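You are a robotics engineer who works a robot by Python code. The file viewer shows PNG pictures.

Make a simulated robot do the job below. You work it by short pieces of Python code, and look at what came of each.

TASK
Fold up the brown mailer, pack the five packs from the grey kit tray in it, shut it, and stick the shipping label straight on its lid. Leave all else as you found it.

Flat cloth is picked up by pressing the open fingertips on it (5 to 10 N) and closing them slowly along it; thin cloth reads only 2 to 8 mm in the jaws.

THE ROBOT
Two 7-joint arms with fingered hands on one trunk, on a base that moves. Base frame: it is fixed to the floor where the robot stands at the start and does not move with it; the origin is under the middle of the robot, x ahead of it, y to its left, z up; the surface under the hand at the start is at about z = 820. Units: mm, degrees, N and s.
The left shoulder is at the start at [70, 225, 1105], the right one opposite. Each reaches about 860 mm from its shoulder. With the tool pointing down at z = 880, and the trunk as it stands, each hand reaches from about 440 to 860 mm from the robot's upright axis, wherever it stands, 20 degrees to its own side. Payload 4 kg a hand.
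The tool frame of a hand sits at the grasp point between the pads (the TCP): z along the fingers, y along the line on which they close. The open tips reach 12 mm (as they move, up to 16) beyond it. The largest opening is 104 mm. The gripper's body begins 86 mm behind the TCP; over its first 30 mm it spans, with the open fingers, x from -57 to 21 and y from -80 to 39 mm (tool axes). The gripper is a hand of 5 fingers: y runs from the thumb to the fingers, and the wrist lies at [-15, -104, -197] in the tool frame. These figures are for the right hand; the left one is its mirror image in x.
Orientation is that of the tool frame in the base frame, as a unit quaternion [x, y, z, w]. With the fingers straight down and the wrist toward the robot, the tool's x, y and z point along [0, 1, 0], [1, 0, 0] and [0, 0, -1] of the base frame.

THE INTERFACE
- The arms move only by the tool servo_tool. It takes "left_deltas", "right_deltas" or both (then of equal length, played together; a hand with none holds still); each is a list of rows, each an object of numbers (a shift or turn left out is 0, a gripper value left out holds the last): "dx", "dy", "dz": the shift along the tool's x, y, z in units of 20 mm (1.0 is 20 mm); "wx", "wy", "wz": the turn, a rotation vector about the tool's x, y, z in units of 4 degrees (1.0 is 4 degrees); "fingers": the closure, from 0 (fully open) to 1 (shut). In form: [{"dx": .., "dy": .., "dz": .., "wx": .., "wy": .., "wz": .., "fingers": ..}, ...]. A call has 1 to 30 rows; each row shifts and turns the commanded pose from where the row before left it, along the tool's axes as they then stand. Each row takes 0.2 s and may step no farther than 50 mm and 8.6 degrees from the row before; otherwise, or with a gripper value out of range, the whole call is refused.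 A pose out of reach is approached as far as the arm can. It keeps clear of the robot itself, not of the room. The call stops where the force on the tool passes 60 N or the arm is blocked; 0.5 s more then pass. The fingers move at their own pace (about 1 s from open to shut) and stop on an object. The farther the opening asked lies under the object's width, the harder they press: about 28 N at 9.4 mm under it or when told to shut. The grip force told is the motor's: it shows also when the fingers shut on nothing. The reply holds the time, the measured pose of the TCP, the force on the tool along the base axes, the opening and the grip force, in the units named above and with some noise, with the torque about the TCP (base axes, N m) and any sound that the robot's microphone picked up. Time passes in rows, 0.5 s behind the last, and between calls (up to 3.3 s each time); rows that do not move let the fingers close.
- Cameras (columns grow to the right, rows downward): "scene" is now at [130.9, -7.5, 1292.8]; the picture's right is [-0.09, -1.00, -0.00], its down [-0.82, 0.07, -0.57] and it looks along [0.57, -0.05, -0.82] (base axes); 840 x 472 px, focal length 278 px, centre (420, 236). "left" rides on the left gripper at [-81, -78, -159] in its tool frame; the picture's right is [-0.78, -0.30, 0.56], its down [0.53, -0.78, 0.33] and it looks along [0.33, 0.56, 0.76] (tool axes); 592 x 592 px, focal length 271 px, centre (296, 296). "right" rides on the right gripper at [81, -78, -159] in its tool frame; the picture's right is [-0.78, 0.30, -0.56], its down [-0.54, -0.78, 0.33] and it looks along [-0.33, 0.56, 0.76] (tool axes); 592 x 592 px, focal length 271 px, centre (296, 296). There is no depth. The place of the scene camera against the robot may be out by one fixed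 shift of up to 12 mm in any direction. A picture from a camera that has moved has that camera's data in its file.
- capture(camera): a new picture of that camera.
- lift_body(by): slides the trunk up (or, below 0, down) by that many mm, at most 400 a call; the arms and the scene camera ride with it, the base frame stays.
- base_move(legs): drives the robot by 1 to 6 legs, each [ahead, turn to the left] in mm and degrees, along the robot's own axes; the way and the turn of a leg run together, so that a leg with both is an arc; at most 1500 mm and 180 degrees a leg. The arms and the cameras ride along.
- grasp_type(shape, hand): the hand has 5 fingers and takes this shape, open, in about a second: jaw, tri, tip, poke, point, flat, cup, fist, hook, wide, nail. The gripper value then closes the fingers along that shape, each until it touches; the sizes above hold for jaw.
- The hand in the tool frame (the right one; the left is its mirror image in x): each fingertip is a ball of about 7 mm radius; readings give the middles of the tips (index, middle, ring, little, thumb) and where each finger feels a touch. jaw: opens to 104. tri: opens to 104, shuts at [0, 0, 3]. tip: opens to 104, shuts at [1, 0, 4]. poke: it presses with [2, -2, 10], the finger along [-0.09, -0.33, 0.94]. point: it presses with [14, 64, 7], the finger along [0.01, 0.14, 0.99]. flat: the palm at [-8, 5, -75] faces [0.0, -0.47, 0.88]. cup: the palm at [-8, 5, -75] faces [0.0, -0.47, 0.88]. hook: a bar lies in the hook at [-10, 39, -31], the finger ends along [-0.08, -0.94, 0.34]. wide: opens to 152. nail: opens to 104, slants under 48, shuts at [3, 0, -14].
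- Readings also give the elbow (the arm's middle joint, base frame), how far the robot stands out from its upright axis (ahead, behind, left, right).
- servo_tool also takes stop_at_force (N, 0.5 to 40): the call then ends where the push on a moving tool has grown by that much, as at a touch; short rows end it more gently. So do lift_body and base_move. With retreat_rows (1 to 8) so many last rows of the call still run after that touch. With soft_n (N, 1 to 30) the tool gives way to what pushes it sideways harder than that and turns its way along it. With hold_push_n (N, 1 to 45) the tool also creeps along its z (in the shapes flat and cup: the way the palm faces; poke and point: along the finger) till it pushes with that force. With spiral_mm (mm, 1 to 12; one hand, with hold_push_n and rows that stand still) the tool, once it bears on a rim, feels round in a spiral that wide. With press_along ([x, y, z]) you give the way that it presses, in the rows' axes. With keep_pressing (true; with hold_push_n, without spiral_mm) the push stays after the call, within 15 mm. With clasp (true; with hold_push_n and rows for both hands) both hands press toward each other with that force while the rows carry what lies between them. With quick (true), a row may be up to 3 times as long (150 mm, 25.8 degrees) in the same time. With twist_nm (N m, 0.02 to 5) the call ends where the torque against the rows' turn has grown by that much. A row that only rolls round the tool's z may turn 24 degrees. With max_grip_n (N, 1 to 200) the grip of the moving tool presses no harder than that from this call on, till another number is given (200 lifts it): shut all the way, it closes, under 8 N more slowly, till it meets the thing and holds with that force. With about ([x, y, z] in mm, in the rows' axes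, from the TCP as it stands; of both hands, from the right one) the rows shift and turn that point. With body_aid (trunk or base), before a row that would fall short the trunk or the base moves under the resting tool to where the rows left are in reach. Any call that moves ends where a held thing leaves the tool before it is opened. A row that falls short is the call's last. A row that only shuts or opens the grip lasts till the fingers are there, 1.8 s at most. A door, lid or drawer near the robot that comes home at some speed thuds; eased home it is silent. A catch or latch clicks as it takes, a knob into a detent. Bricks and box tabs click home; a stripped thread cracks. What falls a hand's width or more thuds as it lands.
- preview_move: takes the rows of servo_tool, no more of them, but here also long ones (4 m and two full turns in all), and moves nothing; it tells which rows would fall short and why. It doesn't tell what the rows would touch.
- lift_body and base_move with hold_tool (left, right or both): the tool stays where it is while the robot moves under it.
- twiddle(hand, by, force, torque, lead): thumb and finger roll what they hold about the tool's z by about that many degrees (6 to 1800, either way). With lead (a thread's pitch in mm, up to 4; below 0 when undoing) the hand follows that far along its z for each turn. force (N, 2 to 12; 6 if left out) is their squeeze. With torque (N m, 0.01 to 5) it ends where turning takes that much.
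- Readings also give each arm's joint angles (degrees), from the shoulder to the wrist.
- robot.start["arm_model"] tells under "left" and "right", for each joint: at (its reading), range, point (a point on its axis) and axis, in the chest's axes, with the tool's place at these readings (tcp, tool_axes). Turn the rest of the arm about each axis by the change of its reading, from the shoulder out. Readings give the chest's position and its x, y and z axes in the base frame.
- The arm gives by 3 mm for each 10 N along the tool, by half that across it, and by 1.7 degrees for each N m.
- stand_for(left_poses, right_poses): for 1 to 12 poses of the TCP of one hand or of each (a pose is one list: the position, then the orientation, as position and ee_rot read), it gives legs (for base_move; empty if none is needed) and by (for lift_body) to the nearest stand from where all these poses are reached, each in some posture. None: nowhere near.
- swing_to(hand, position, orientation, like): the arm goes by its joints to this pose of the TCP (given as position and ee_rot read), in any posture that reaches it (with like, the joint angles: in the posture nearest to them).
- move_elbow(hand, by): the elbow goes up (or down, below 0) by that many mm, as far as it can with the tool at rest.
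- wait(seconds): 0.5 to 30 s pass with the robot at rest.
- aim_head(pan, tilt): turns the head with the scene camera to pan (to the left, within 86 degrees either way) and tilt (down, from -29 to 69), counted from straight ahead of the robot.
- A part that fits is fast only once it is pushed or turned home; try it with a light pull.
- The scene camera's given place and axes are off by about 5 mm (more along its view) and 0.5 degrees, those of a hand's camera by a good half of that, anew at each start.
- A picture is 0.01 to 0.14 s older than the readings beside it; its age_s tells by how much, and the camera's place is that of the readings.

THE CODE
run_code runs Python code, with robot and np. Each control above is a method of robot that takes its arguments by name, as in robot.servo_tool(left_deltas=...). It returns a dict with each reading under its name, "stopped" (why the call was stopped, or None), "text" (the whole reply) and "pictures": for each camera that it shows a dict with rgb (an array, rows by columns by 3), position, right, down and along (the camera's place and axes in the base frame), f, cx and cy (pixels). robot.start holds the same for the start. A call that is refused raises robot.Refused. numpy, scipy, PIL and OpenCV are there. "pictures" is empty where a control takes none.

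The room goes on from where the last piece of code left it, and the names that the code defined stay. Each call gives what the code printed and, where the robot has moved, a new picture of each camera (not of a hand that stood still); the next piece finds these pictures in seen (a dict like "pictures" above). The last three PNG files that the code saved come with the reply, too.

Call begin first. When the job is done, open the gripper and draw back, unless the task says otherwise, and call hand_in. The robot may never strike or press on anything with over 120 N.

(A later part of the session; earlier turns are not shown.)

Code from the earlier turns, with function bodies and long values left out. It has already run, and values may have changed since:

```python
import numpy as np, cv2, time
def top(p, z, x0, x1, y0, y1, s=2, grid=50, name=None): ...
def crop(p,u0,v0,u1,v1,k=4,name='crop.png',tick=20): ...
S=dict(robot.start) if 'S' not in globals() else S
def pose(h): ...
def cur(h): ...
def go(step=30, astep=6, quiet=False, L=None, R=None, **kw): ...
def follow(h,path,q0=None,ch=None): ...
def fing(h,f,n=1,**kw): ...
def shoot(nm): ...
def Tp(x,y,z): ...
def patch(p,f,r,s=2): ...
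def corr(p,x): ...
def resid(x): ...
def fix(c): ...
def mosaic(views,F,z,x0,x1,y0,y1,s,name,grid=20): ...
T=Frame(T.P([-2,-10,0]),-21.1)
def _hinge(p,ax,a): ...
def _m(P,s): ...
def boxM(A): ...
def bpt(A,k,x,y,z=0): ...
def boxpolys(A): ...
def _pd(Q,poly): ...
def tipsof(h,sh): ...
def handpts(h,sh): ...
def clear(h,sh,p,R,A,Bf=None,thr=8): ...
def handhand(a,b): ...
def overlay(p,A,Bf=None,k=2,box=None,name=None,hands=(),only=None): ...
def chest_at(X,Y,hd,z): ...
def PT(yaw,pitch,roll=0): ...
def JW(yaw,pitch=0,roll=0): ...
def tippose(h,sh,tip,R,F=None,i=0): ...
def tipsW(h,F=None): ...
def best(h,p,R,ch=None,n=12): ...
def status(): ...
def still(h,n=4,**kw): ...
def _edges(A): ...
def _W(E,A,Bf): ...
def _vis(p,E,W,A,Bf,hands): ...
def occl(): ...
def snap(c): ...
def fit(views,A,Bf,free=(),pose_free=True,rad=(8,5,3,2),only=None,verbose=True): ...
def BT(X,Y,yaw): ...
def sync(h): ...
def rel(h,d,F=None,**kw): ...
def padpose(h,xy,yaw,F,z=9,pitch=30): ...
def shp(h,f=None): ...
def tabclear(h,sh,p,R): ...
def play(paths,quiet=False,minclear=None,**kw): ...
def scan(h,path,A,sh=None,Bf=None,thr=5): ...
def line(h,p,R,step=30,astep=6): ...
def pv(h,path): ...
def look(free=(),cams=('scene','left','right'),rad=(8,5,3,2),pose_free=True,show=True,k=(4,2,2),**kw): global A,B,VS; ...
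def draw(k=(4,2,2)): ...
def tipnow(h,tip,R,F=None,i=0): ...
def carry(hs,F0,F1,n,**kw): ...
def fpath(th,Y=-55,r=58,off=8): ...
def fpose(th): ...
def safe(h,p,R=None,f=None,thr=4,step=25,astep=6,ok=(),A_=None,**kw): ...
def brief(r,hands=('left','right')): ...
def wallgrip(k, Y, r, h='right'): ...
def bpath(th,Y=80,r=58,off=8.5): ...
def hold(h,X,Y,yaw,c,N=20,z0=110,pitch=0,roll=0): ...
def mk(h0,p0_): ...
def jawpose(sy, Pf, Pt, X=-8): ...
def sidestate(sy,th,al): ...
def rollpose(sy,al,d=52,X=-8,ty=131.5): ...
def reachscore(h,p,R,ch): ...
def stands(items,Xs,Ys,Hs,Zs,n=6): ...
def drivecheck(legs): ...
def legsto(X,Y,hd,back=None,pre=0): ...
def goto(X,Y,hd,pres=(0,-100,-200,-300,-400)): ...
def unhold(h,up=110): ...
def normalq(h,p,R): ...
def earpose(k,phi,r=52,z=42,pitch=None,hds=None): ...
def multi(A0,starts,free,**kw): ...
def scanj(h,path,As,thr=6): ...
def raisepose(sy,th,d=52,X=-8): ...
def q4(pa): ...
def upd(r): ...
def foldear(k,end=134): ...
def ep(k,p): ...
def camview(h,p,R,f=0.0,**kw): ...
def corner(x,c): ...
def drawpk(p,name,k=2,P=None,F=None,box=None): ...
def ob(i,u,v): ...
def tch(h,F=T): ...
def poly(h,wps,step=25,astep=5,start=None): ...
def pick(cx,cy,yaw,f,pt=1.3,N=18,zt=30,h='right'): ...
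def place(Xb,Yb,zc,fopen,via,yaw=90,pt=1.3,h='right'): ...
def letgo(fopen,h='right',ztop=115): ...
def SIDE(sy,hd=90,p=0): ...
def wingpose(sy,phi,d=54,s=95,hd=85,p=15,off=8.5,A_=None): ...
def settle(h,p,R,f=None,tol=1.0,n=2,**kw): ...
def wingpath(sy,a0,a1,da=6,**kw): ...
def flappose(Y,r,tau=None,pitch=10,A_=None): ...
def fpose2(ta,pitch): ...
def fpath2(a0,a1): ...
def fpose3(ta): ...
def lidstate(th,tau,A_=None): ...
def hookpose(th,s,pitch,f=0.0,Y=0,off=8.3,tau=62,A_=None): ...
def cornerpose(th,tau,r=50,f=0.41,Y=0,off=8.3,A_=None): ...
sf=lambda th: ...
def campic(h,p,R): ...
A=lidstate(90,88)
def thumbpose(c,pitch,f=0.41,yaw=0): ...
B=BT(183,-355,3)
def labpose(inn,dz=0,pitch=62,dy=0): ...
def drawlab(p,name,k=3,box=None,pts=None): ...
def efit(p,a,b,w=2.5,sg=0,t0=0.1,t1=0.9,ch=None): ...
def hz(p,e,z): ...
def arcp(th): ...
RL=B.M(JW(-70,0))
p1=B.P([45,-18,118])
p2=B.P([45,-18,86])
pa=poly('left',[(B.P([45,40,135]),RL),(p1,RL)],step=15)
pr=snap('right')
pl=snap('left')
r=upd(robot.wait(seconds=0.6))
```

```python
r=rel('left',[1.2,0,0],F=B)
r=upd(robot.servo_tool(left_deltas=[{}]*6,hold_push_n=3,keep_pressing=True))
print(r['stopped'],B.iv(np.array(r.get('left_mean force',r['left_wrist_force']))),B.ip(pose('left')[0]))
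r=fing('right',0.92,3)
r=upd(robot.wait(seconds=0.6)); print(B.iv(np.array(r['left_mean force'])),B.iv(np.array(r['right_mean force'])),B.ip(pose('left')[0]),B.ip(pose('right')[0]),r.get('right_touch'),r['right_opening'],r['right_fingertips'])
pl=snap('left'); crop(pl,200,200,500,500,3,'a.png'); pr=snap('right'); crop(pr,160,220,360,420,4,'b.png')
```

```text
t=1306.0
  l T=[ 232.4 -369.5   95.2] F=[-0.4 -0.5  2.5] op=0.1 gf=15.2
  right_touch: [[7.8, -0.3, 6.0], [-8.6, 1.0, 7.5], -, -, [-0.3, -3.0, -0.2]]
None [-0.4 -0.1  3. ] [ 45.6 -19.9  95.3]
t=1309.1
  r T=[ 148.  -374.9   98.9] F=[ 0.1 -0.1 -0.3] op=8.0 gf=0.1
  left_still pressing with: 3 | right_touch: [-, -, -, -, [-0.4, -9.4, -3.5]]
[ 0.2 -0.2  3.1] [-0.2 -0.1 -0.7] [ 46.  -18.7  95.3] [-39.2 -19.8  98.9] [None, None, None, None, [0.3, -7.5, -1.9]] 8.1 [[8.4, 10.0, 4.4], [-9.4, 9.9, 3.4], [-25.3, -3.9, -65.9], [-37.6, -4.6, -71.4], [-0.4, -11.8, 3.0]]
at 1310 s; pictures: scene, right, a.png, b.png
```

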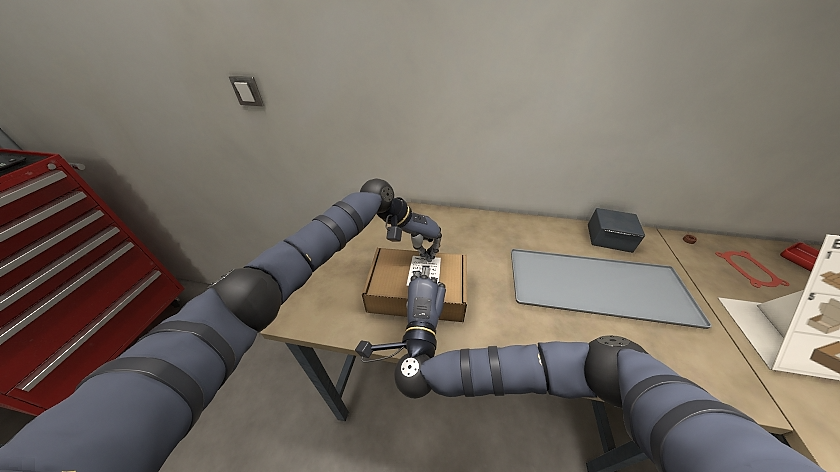

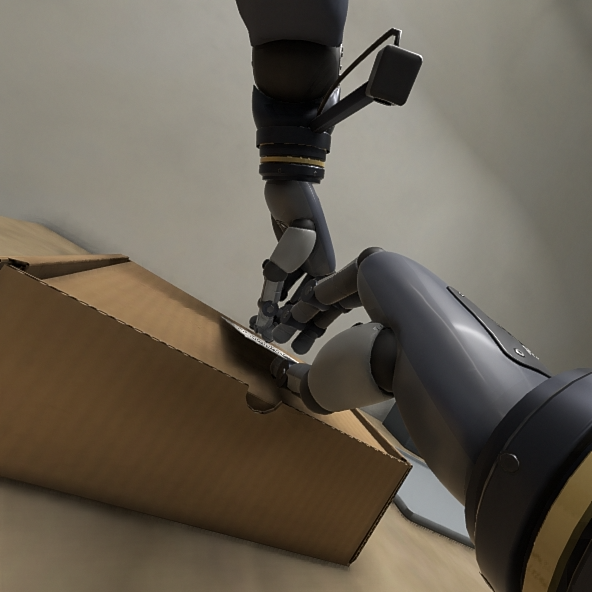

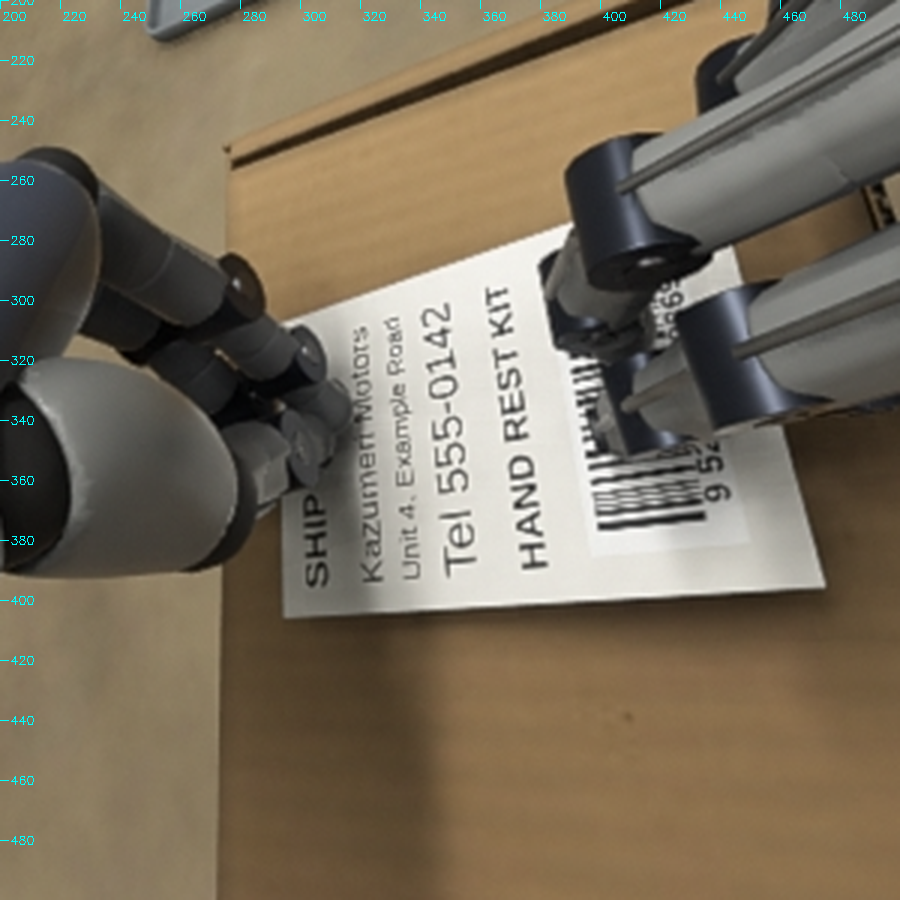

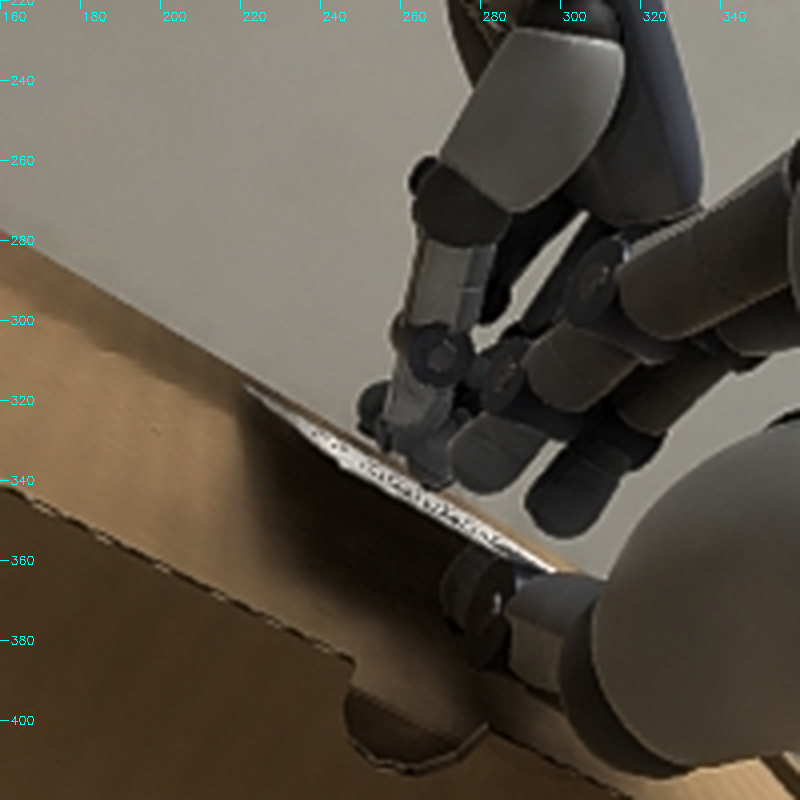

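```python
p0,R0=cur('right')
for d in [-15,-30,-45]:
    print(d,clear('right',0.92,p0+B.R@np.array([d,0,0]),R0,A,B,8))
r=rel('right',[-28,0,0],F=B,step=2,stop_at_force=3)
r=upd(robot.wait(seconds=1.0)); print(B.iv(np.array(r['left_mean force'])),B.iv(np.array(r['right_mean force'])),B.ip(pose('left')[0]),B.ip(pose('right')[0]),r.get('right_touch'))
pl=snap('left'); crop(pl,220,200,520,500,3,'a.png'); pr=snap('right'); crop(pr,160,220,360,420,4,'b.png')
```

```text
-15 [('f', 'thumb2', 8), ('lid', 'thumbT', 3)]
-30 [('f', 'thumb3', 4), ('lid', 'thumbT', 3), ('tuck', 'thumbT', 4)]
-45 [('f', 'thumbT', 4), ('lid', 'thumbT', 7), ('tuck', 'thumbT', 7)]
t=1313.0
  r T=[ 119.1 -376.4   99.6] F=[ 0.3  0.6 -0.4] op=8.6 gf=0.1
  left_still pressing with: 3
[-0.2  0.5  3.4] [ 0.1 -0.1 -0.2] [ 45.8 -19.5  91.8] [-67.7 -19.3  99.7] None
at 1314 s; pictures: scene, right, left, a.png, b.png
```

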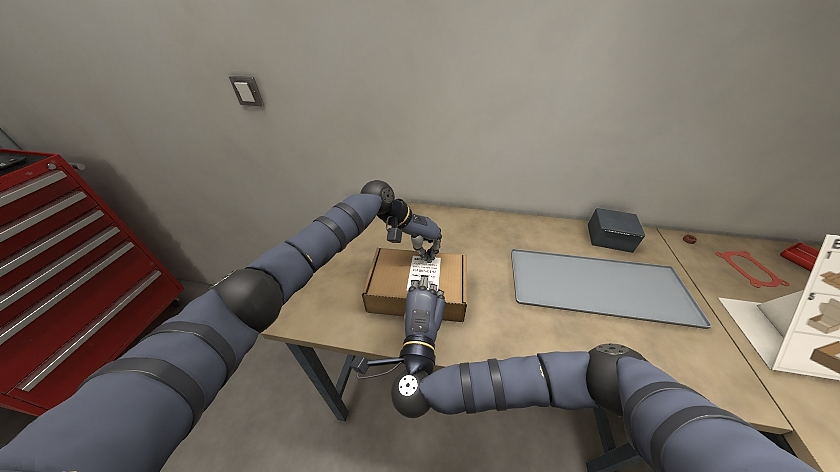

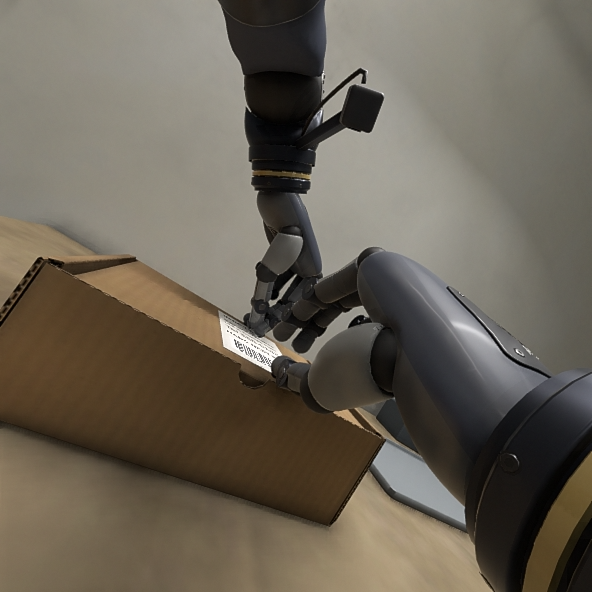

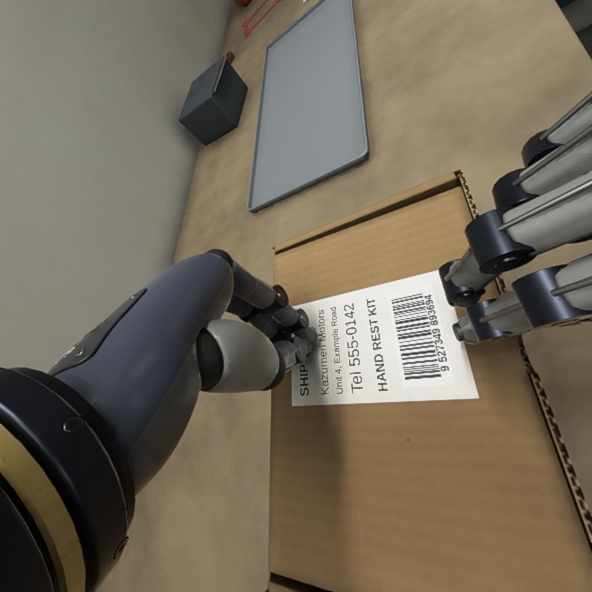

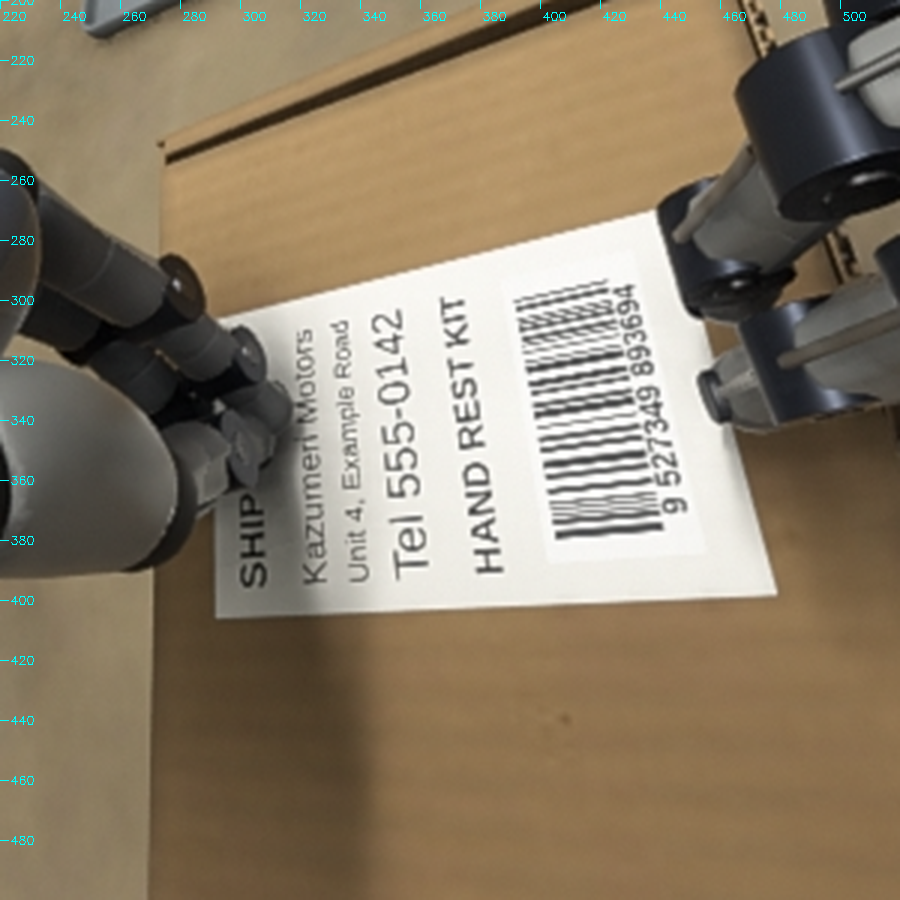

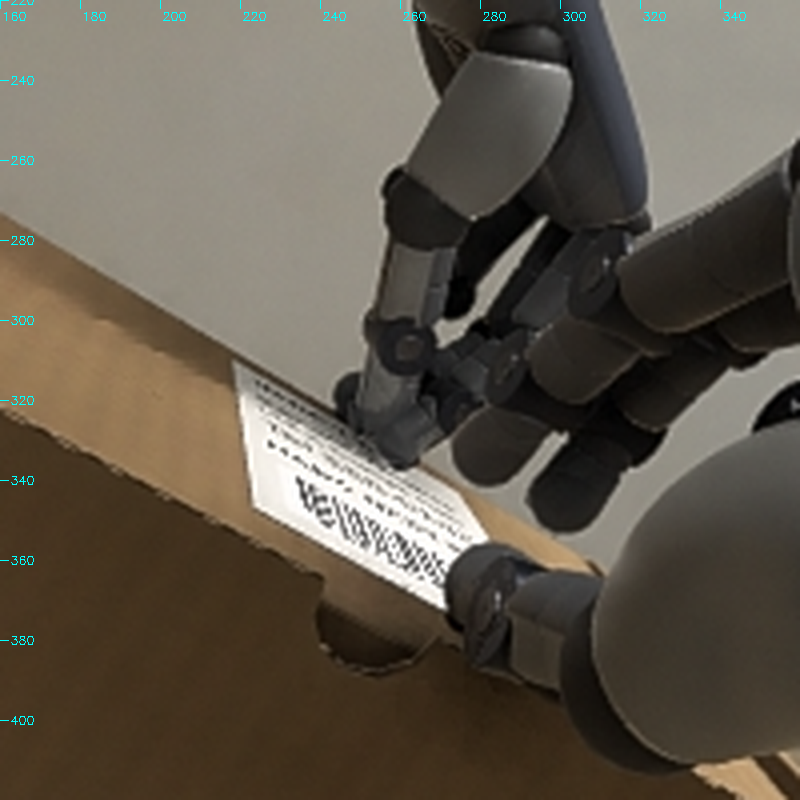

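```python
r=rel('right',[0,0,25],F=B,step=8,stop_at_force=4)
wps=[(B.P([-85,-60,165]),B.M(JW(8,45))),(B.P([-70,-150,190]),B.M(JW(25,25)))]
pa=poly('right',wps,step=20,astep=4)
print(pv('right',pa),scan('right',pa,A,thr=10),min(handhand(('right',0.92,it[0],it[1]),('left',1.0,*pose('left'))) for it in pa))
r=play({'right':pa})
pl=snap('left'); top(B.cam(pl),79,-110,110,-150,150,s=3,grid=50,name='a.png')
print('left long edge',hz(pl,efit(pl,(292,406),(478.5,398.3)),79.5))
print('right long edge',hz(pl,efit(pl,(300,304),(440,269.5)),79.5))
status()
```

```text
t=1315.3
  r T=[ 117.7 -375.   123.3] F=[0.4 0.3 0.3] op=8.6 gf=0.0
  left_still pressing with: 3
preview right OK
True {} (57, 'index1', 'cam')
t=1317.9
  r T=[ 126.5 -505.3  190.8] F=[ 0.3 -0.5 -0.1] op=8.6 gf=0.0
  left_still pressing with: 3
left long edge (array([60.6, 17.5]), array([-51.9,  17.6]), np.float64(-0.07), np.float64(0.08))
right long edge (array([ 51.7, -57.9]), array([-50.3, -56.4]), np.float64(-0.85), np.float64(0.11))
robot T [-409.5 -472.9] 10.6 chest z 1246.3
  left T [ 232.5 -369.2   91.8] q [64.9, 6.5, -59.3, 46.9, 80.8, -65.2, -49.6] el [ -90.4 -163.9  294.9] tri
  right T [ 126.5 -505.3  190.8] q [70.2, 57.0, -89.3, 130.7, 11.6, -58.2, 78.0] el [ -68.4 -908.6  355.2] tri
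at 1318 s; pictures: scene, right, a.png
```

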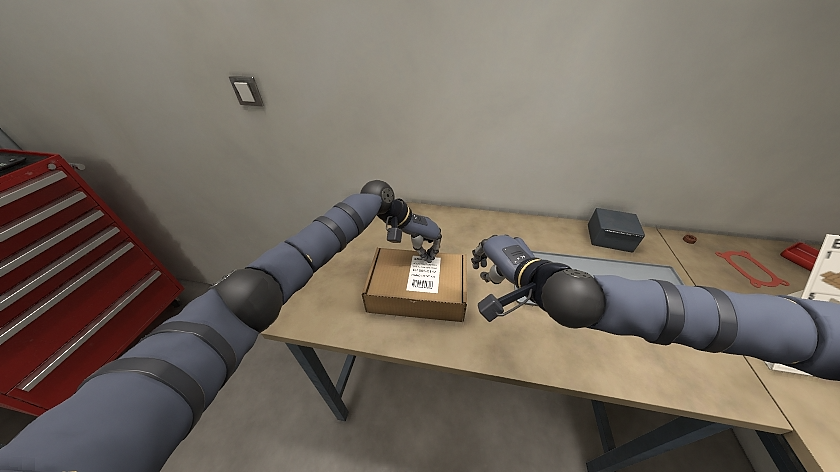

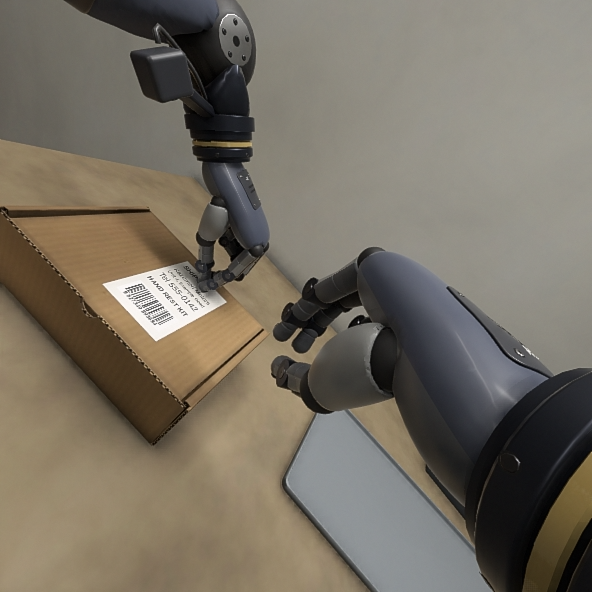

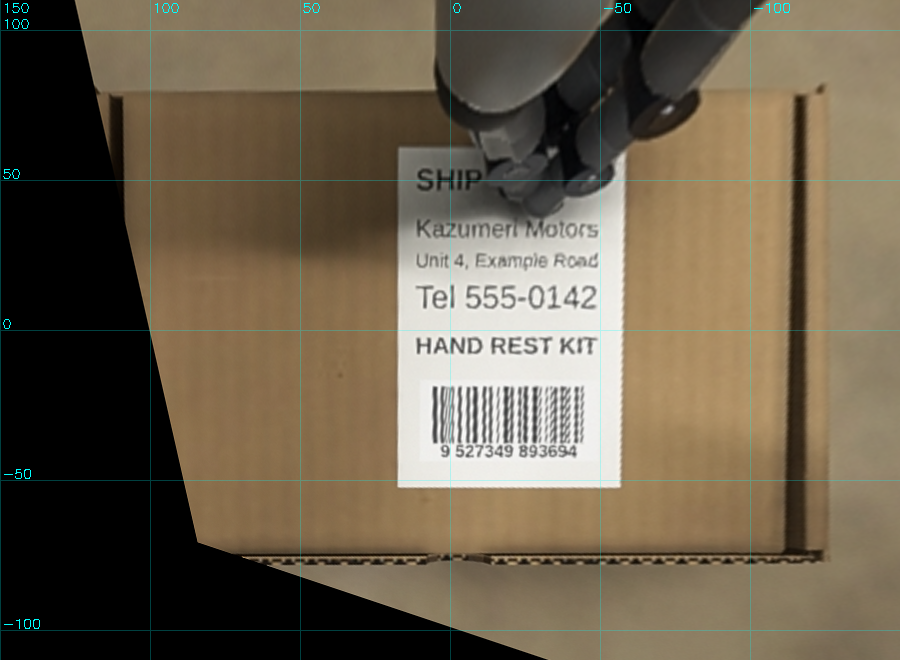

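```python
def pressL(N=8,n=8):
    r=upd(robot.servo_tool(left_deltas=[{}]*n,hold_push_n=N))
    print('press',r['stopped'],B.iv(np.array(r.get('left_mean force',r['left_wrist_force']))),np.round(B.iv(np.array(r['left_wrist_force'])),1),B.ip(pose('left')[0]))
    return r
def hop(x,y,N=8):
    sync('left')
    p=B.ip(pose('left')[0])
    go(L=(B.P([p[0],p[1],99]),RL),step=5,quiet=True)
    settle('left',B.P([x,y,98]),RL)
    go(L=(cur('left')[0]+np.array([0,0,-5.]),RL),step=2.5,quiet=True)
    return pressL(N,10)
r=pressL(8,10)
r=hop(4,-19)
pl=snap('left'); pr=snap('right'); crop(pr,60,200,300,440,4,'a.png')
r=hop(-36,-19)
```

```text
press None [0.2 0.7 7.2] [0.3 0.4 9. ] [ 46.5 -20.7  91. ]
press None [-0.5  0.8  6.8] [-0.1  0.9  7.9] [  4.8 -19.5  90.6]
press None [-0.1  0.2  6.4] [-0.9  0.1  8. ] [-37.3 -20.6  88.5]
at 1334 s; pictures: scene, left, a.png
```

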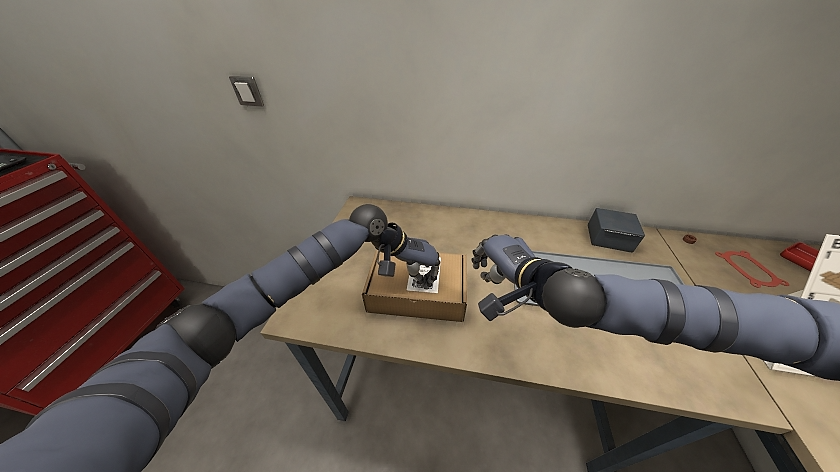

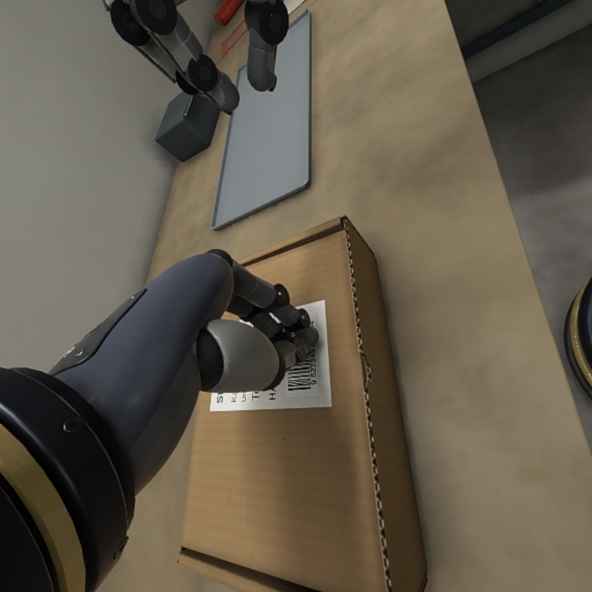

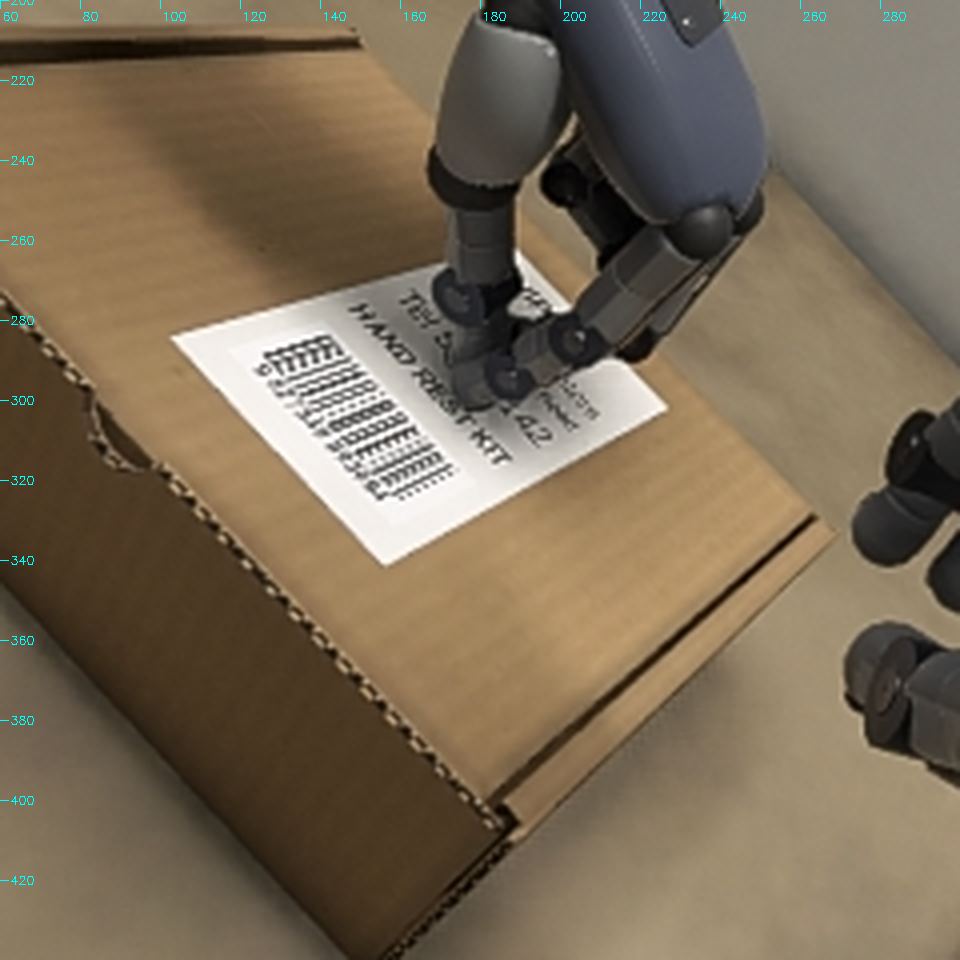

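```python
pts=[(-38,6),(-38,-44),(-10,-44),(20,-44),(47,-44),(47,6),(20,6),(-10,6)]
print([handhand(('left',1.0,B.P([x,y,99]),RL),('right',0.92,*pose('right')))[0] for x,y in pts])
print([round(follow('left',[(B.P([x,y,88]),RL)])[0],1) for x,y in pts])
assert min(handhand(('left',1.0,B.P([x,y,99]),RL),('right',0.92,*pose('right')))[0] for x,y in pts)>20
for x,y in pts: r=hop(x,y,9)
r=hop(4,-19,12)
```

```text
[96, 50, 63, 83, 104, 135, 118, 104]
[np.float64(0.0), np.float64(0.0), np.float64(0.1), np.float64(0.5), np.float64(0.3), np.float64(0.1), np.float64(0.3), np.float64(0.1)]
press None [-0.2  0.7  7.1] [-0.5  0.2  9.2] [-35.7   6.   87.7]
press None [-0.2  0.6  7.1] [ 0.1 -0.1  8.2] [-38.8 -44.   88.2]
press None [-0.6  0.5  8.1] [-0.6  0.9  9.1] [ -9.2 -43.7  89.7]
press None [-0.3  0.5  7.6] [-0.6  0.8  9.3] [ 21.5 -44.4  89.5]
press None [-0.4  0.5  8. ] [0.  0.3 8.9] [ 48.5 -44.4  90.8]
press None [-0.8  1.5  8.5] [-0.8  1.   8.7] [44.7  8.  89.3]
press None [-0.3  0.3  7.5] [-0.   0.7  9.9] [19.3  3.5 89.8]
press None [-0.   0.2  7.6] [-1.2  0.9 10. ] [-10.7   5.7  89. ]
press None [-0.6  1.3 10.4] [-0.5  1.1 10.9] [  4.6 -20.1  89.5]
at 1393 s; pictures: scene, left
```

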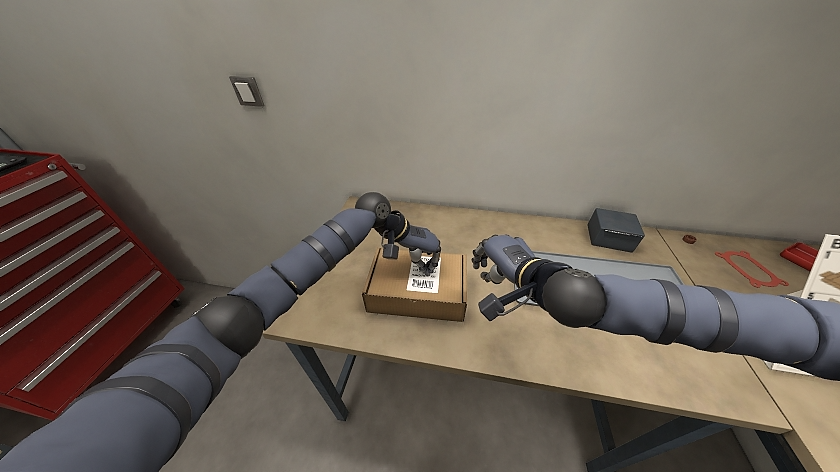

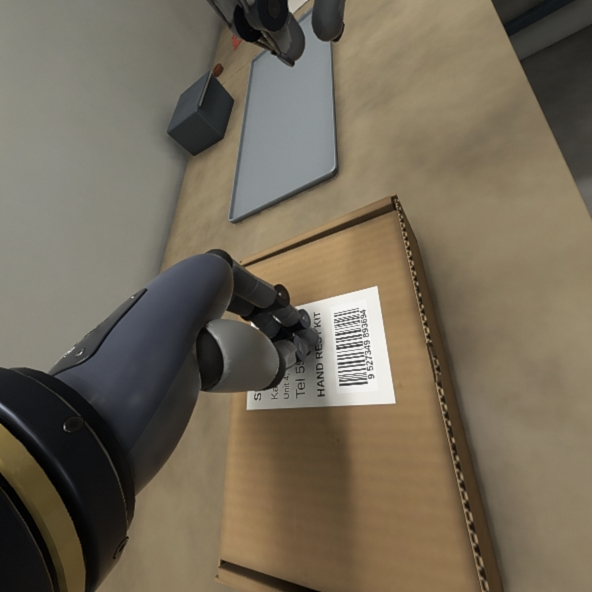

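```python
sync('left'); p=B.ip(pose('left')[0])
go(L=(B.P([p[0],p[1],99]),RL),step=5,quiet=True)
pr0=snap('right')
go(L=(B.P([p[0],p[1],93]),RL),step=3,quiet=True)
r=pressL(2,10)
d=RL.T@(B.R@np.array([-1.0,0,0]))/20
r=upd(robot.servo_tool(left_deltas=[{'dx':d[0],'dy':d[1]}]*10,hold_push_n=2))
print(r['stopped'],B.iv(np.array(r['left_wrist_force'])),B.ip(pose('left')[0]))
sync('left'); p=B.ip(pose('left')[0])
go(L=(B.P([p[0],p[1],105]),RL),step=5,quiet=True)
pr1=snap('right')
for q in (pr0,pr1):
    print('near edge',hz(q,efit(q,(103,284.5),(156,341.5)),79),'right edge',hz(q,efit(q,(156,341.5),(227,302)),79))
crop(pr0,60,200,300,440,3,'a.png'); crop(pr1,60,200,300,440,3,'b.png')
```

```text
press None [-0.1  0.9  2.8] [1.1 0.  2.1] [  3.8 -20.6  89.2]
None [ 0.5 -0.   1.6] [ -6.6 -21.1  89.4]
near edge (array([-55.9,  17.1]), array([-56.1, -56.7]), np.float64(-0.16), np.float64(0.08)) right edge (array([-56. , -56.6]), array([ 60. , -56.1]), np.float64(0.27), np.float64(0.07))
near edge (array([-56. ,  17.1]), array([-56.2, -56.7]), np.float64(-0.15), np.float64(0.07)) right edge (array([-56. , -56.6]), array([ 59.9, -56.1]), np.float64(0.22), np.float64(0.08))
at 1401 s; pictures: scene, left, a.png, b.png
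```

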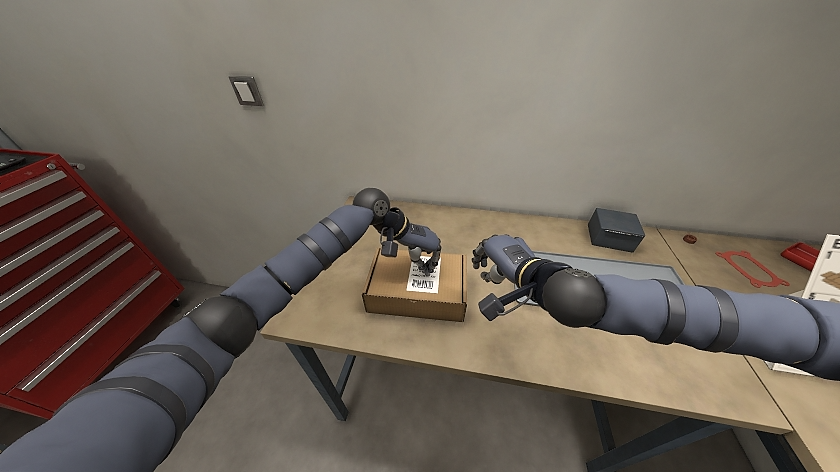

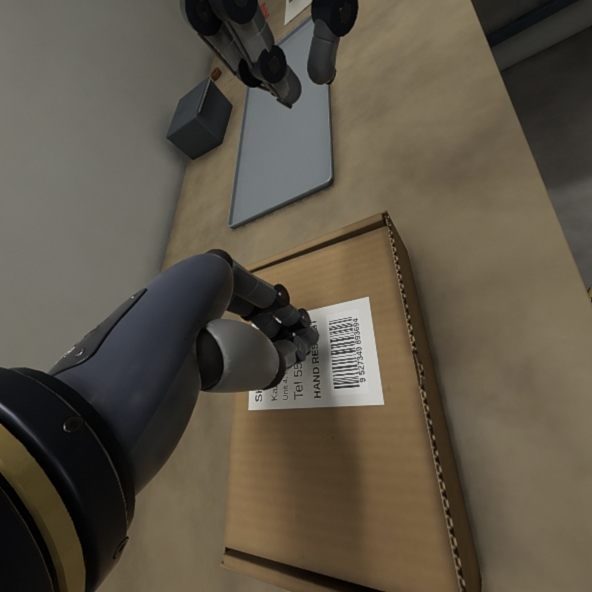

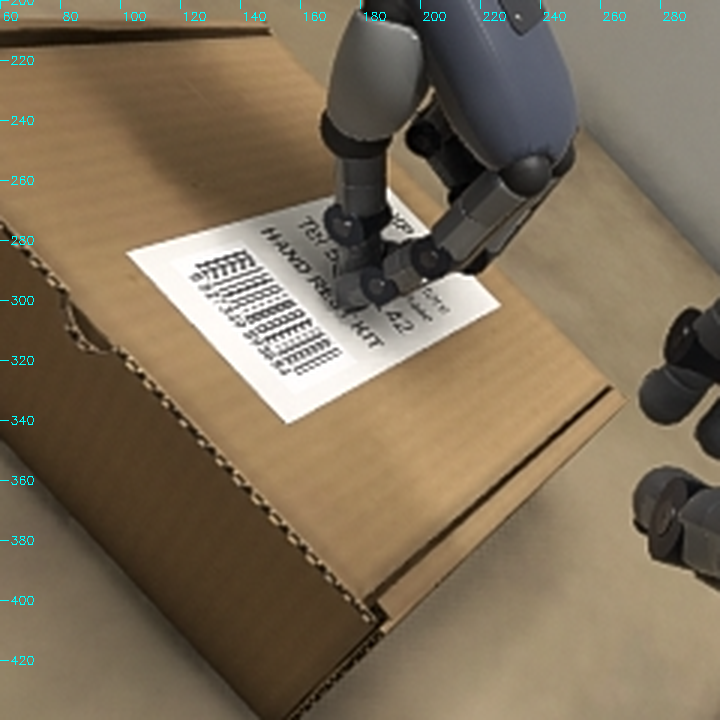

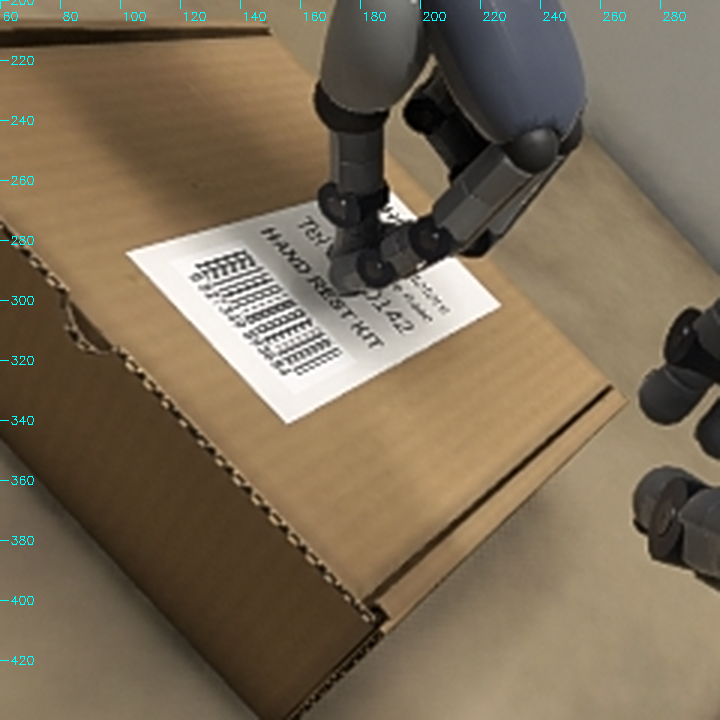

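```python
def wipe(vec,n,N=5):
    R_=pose('left')[1]; d=R_.T@(B.R@np.array(vec,float))/20/n
    r=upd(robot.servo_tool(left_deltas=[{'dx':d[0],'dy':d[1]}]*n,hold_push_n=N))
    print(r['stopped'],np.round(B.iv(np.array(r['left_wrist_force'])),1),B.ip(pose('left')[0]))
    return r
def wipeto(x,y,N=5):
    p=B.ip(pose('left')[0]); v=np.array([x-p[0],y-p[1],0]); return wipe(v,max(3,int(np.linalg.norm(v)/4)),N)
r=hop(47,8,5)
r=wipeto(-44,8)
pr1=snap('right'); print('near edge',hz(pr1,efit(pr1,(130,313),(156,341.5)),79),'right edge',hz(pr1,efit(pr1,(156,341.5),(227,302)),79))
```

```text
press None [-0.3  0.9  3.9] [-0.6  2.2  5. ] [48.5  6.4 91.4]
None [1.9 1.1 4.3] [-44.1   6.4  87.4]
near edge (array([-56.2, -20.3]), array([-56.2, -56.7]), np.float64(-0.11), np.float64(0.06)) right edge (array([-56.2, -56.8]), array([ 59.7, -56.3]), np.float64(0.27), np.float64(0.08))
at 1414 s; pictures: scene, left
```

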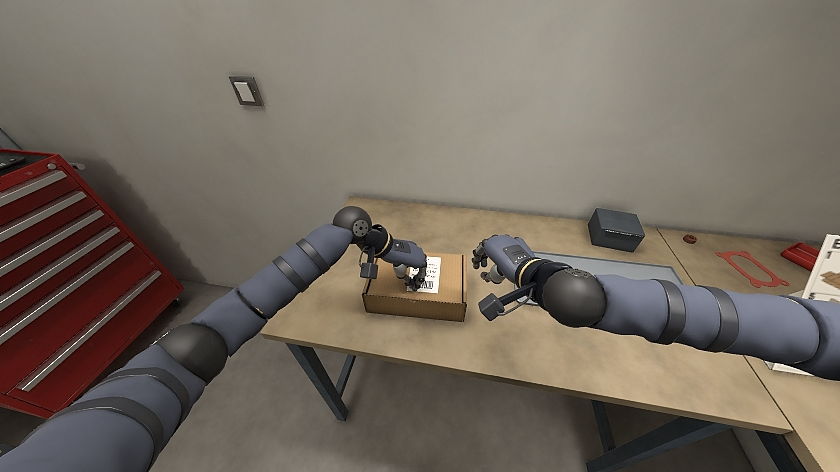

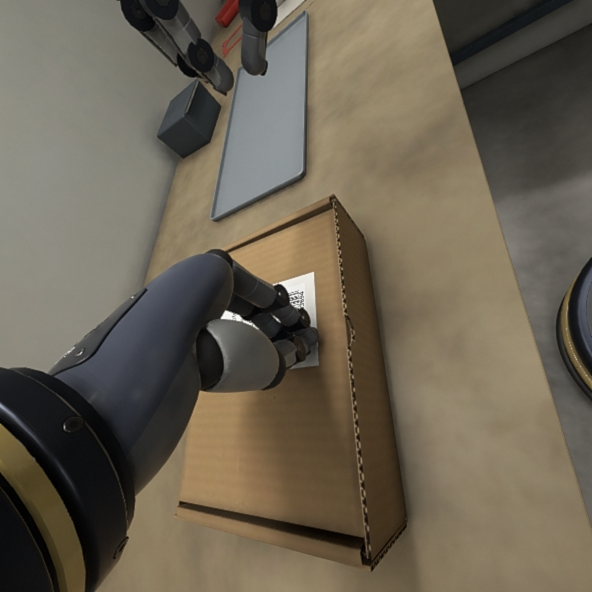

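```python
for x,y in [(-43,-10),(47,-10),(47,-28),(-43,-28),(-43,-45),(47,-45)]:
    r=wipeto(x,y)
    if r['stopped']: break
sync('left'); p=B.ip(pose('left')[0])
go(L=(B.P([p[0],p[1],115]),RL),step=6,quiet=True)
r=safe('left',B.P([45,100,165]),RL)
pl=snap('left'); top(B.cam(pl),79,-110,110,-150,150,s=3,grid=50,name='a.png')
pr1=snap('right'); top(B.cam(pr1),79,-110,110,-150,150,s=3,grid=50,name='b.png')
```

```text
None [-0.6  2.1  5.5] [-43.7  -7.5  87.6]
None [-1.5  0.1  4.1] [ 43.3 -11.9  89.7]
None [-0.7  1.8  5.3] [ 48.1 -26.3  90.2]
None [ 1.6 -0.2  4.1] [-41.1 -30.4  88.3]
None [-0.3  1.8  4.9] [-42.6 -43.1  87.2]
None [-1.9 -1.1  4.5] [ 45.4 -48.8  90.8]
preview left OK
t=1435.7
  l T=[ 223.  -249.5  164.1] F=[ 0.  -0.6 -0.1] op=0.1 gf=14.9
at 1436 s; pictures: scene, left, a.png, b.png
```

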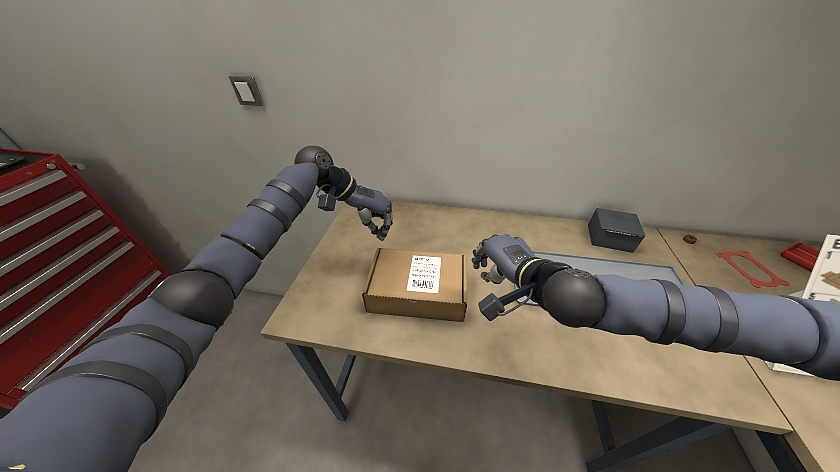

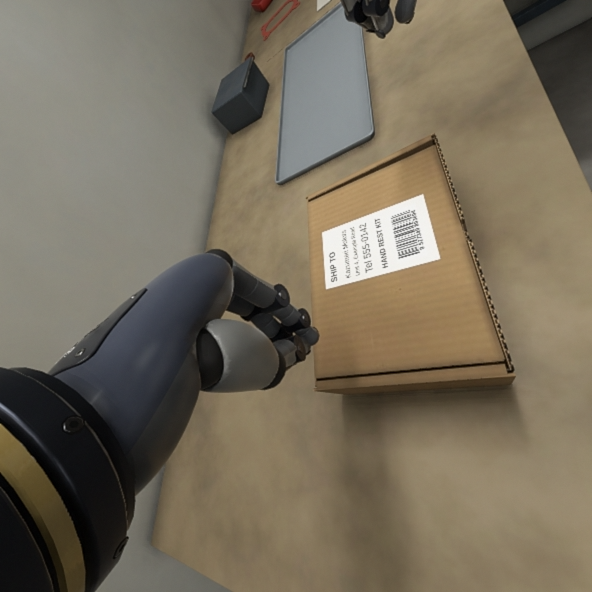

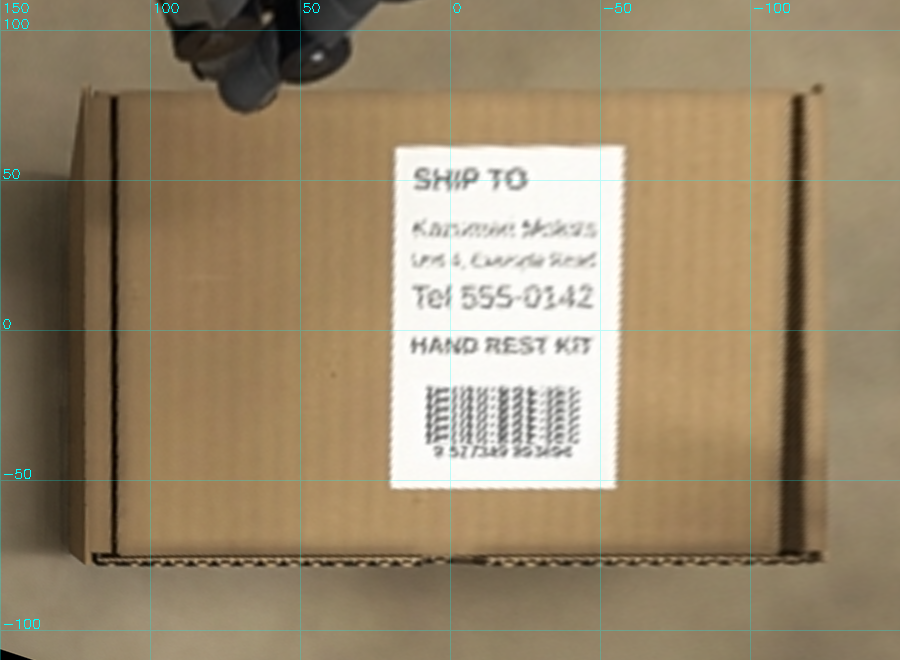

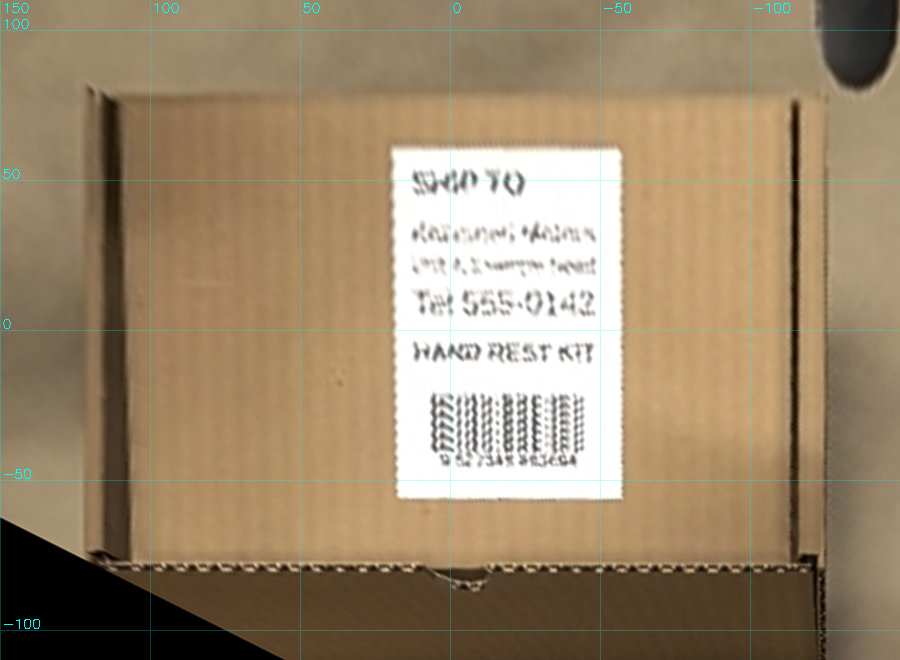

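```python
r=safe('left',B.P([0,170,240]),B.M(JW(-55,5)))
r=safe('left',T.P([35,-110,320]),B.M(JW(-30,15)))
r=fing('left',0.0,3,max_grip_n=200)
r=safe('right',T.P([110,-600,300]),B.M(JW(25,20)))
r=fing('right',0.0,3,max_grip_n=200)
r=upd(robot.wait(seconds=5))
status(); print(S['left_opening'],S['right_opening'])
look(free=['f'],cams=('scene','left','right'),rad=(4,3,2))
```

```text
preview left OK
t=1437.1
  l T=[ 174.9 -180.5  235.5] F=[0.2 0.2 0.3] op=0.1 gf=15.2
preview left OK
t=1439.2
  l T=[  36.2 -107.8  316.8] F=[-0.2 -0.2 -0.4] op=0.1 gf=15.2
t=1444.7
  l T=[  36.7 -107.6  316.7] F=[-0.   0.1  0.1] op=96.8 gf=0.0
preview right OK
t=1446.5
  r T=[ 109.  -598.4  305. ] F=[0.3 0.4 0.3] op=8.6 gf=0.0
t=1452.1
  r T=[ 108.8 -598.4  304.9] F=[-0.1 -0.1  0.1] op=96.5 gf=0.1
robot T [-409.5 -472.9] 10.6 chest z 1246.7
  left T [  36.7 -108.5  316.2] q [36.3, 66.7, -14.1, 118.9, 83.1, -68.2, 0.7] el [-342.4   72.7  328.7] tri
  right T [ 108.8 -598.4  304.9] q [87.3, 77.4, -80.5, 137.3, 51.5, -55.0, 54.7] el [-151.3 -973.9  424.9] tri
96.8 96.5
fit T [ 186.7 -354.1] yaw 3.8 {'f': (89.5, 122)} n 743 inl 0.79
at 1457 s; pictures: scene, right, left, a.png, b.png, c.png
```

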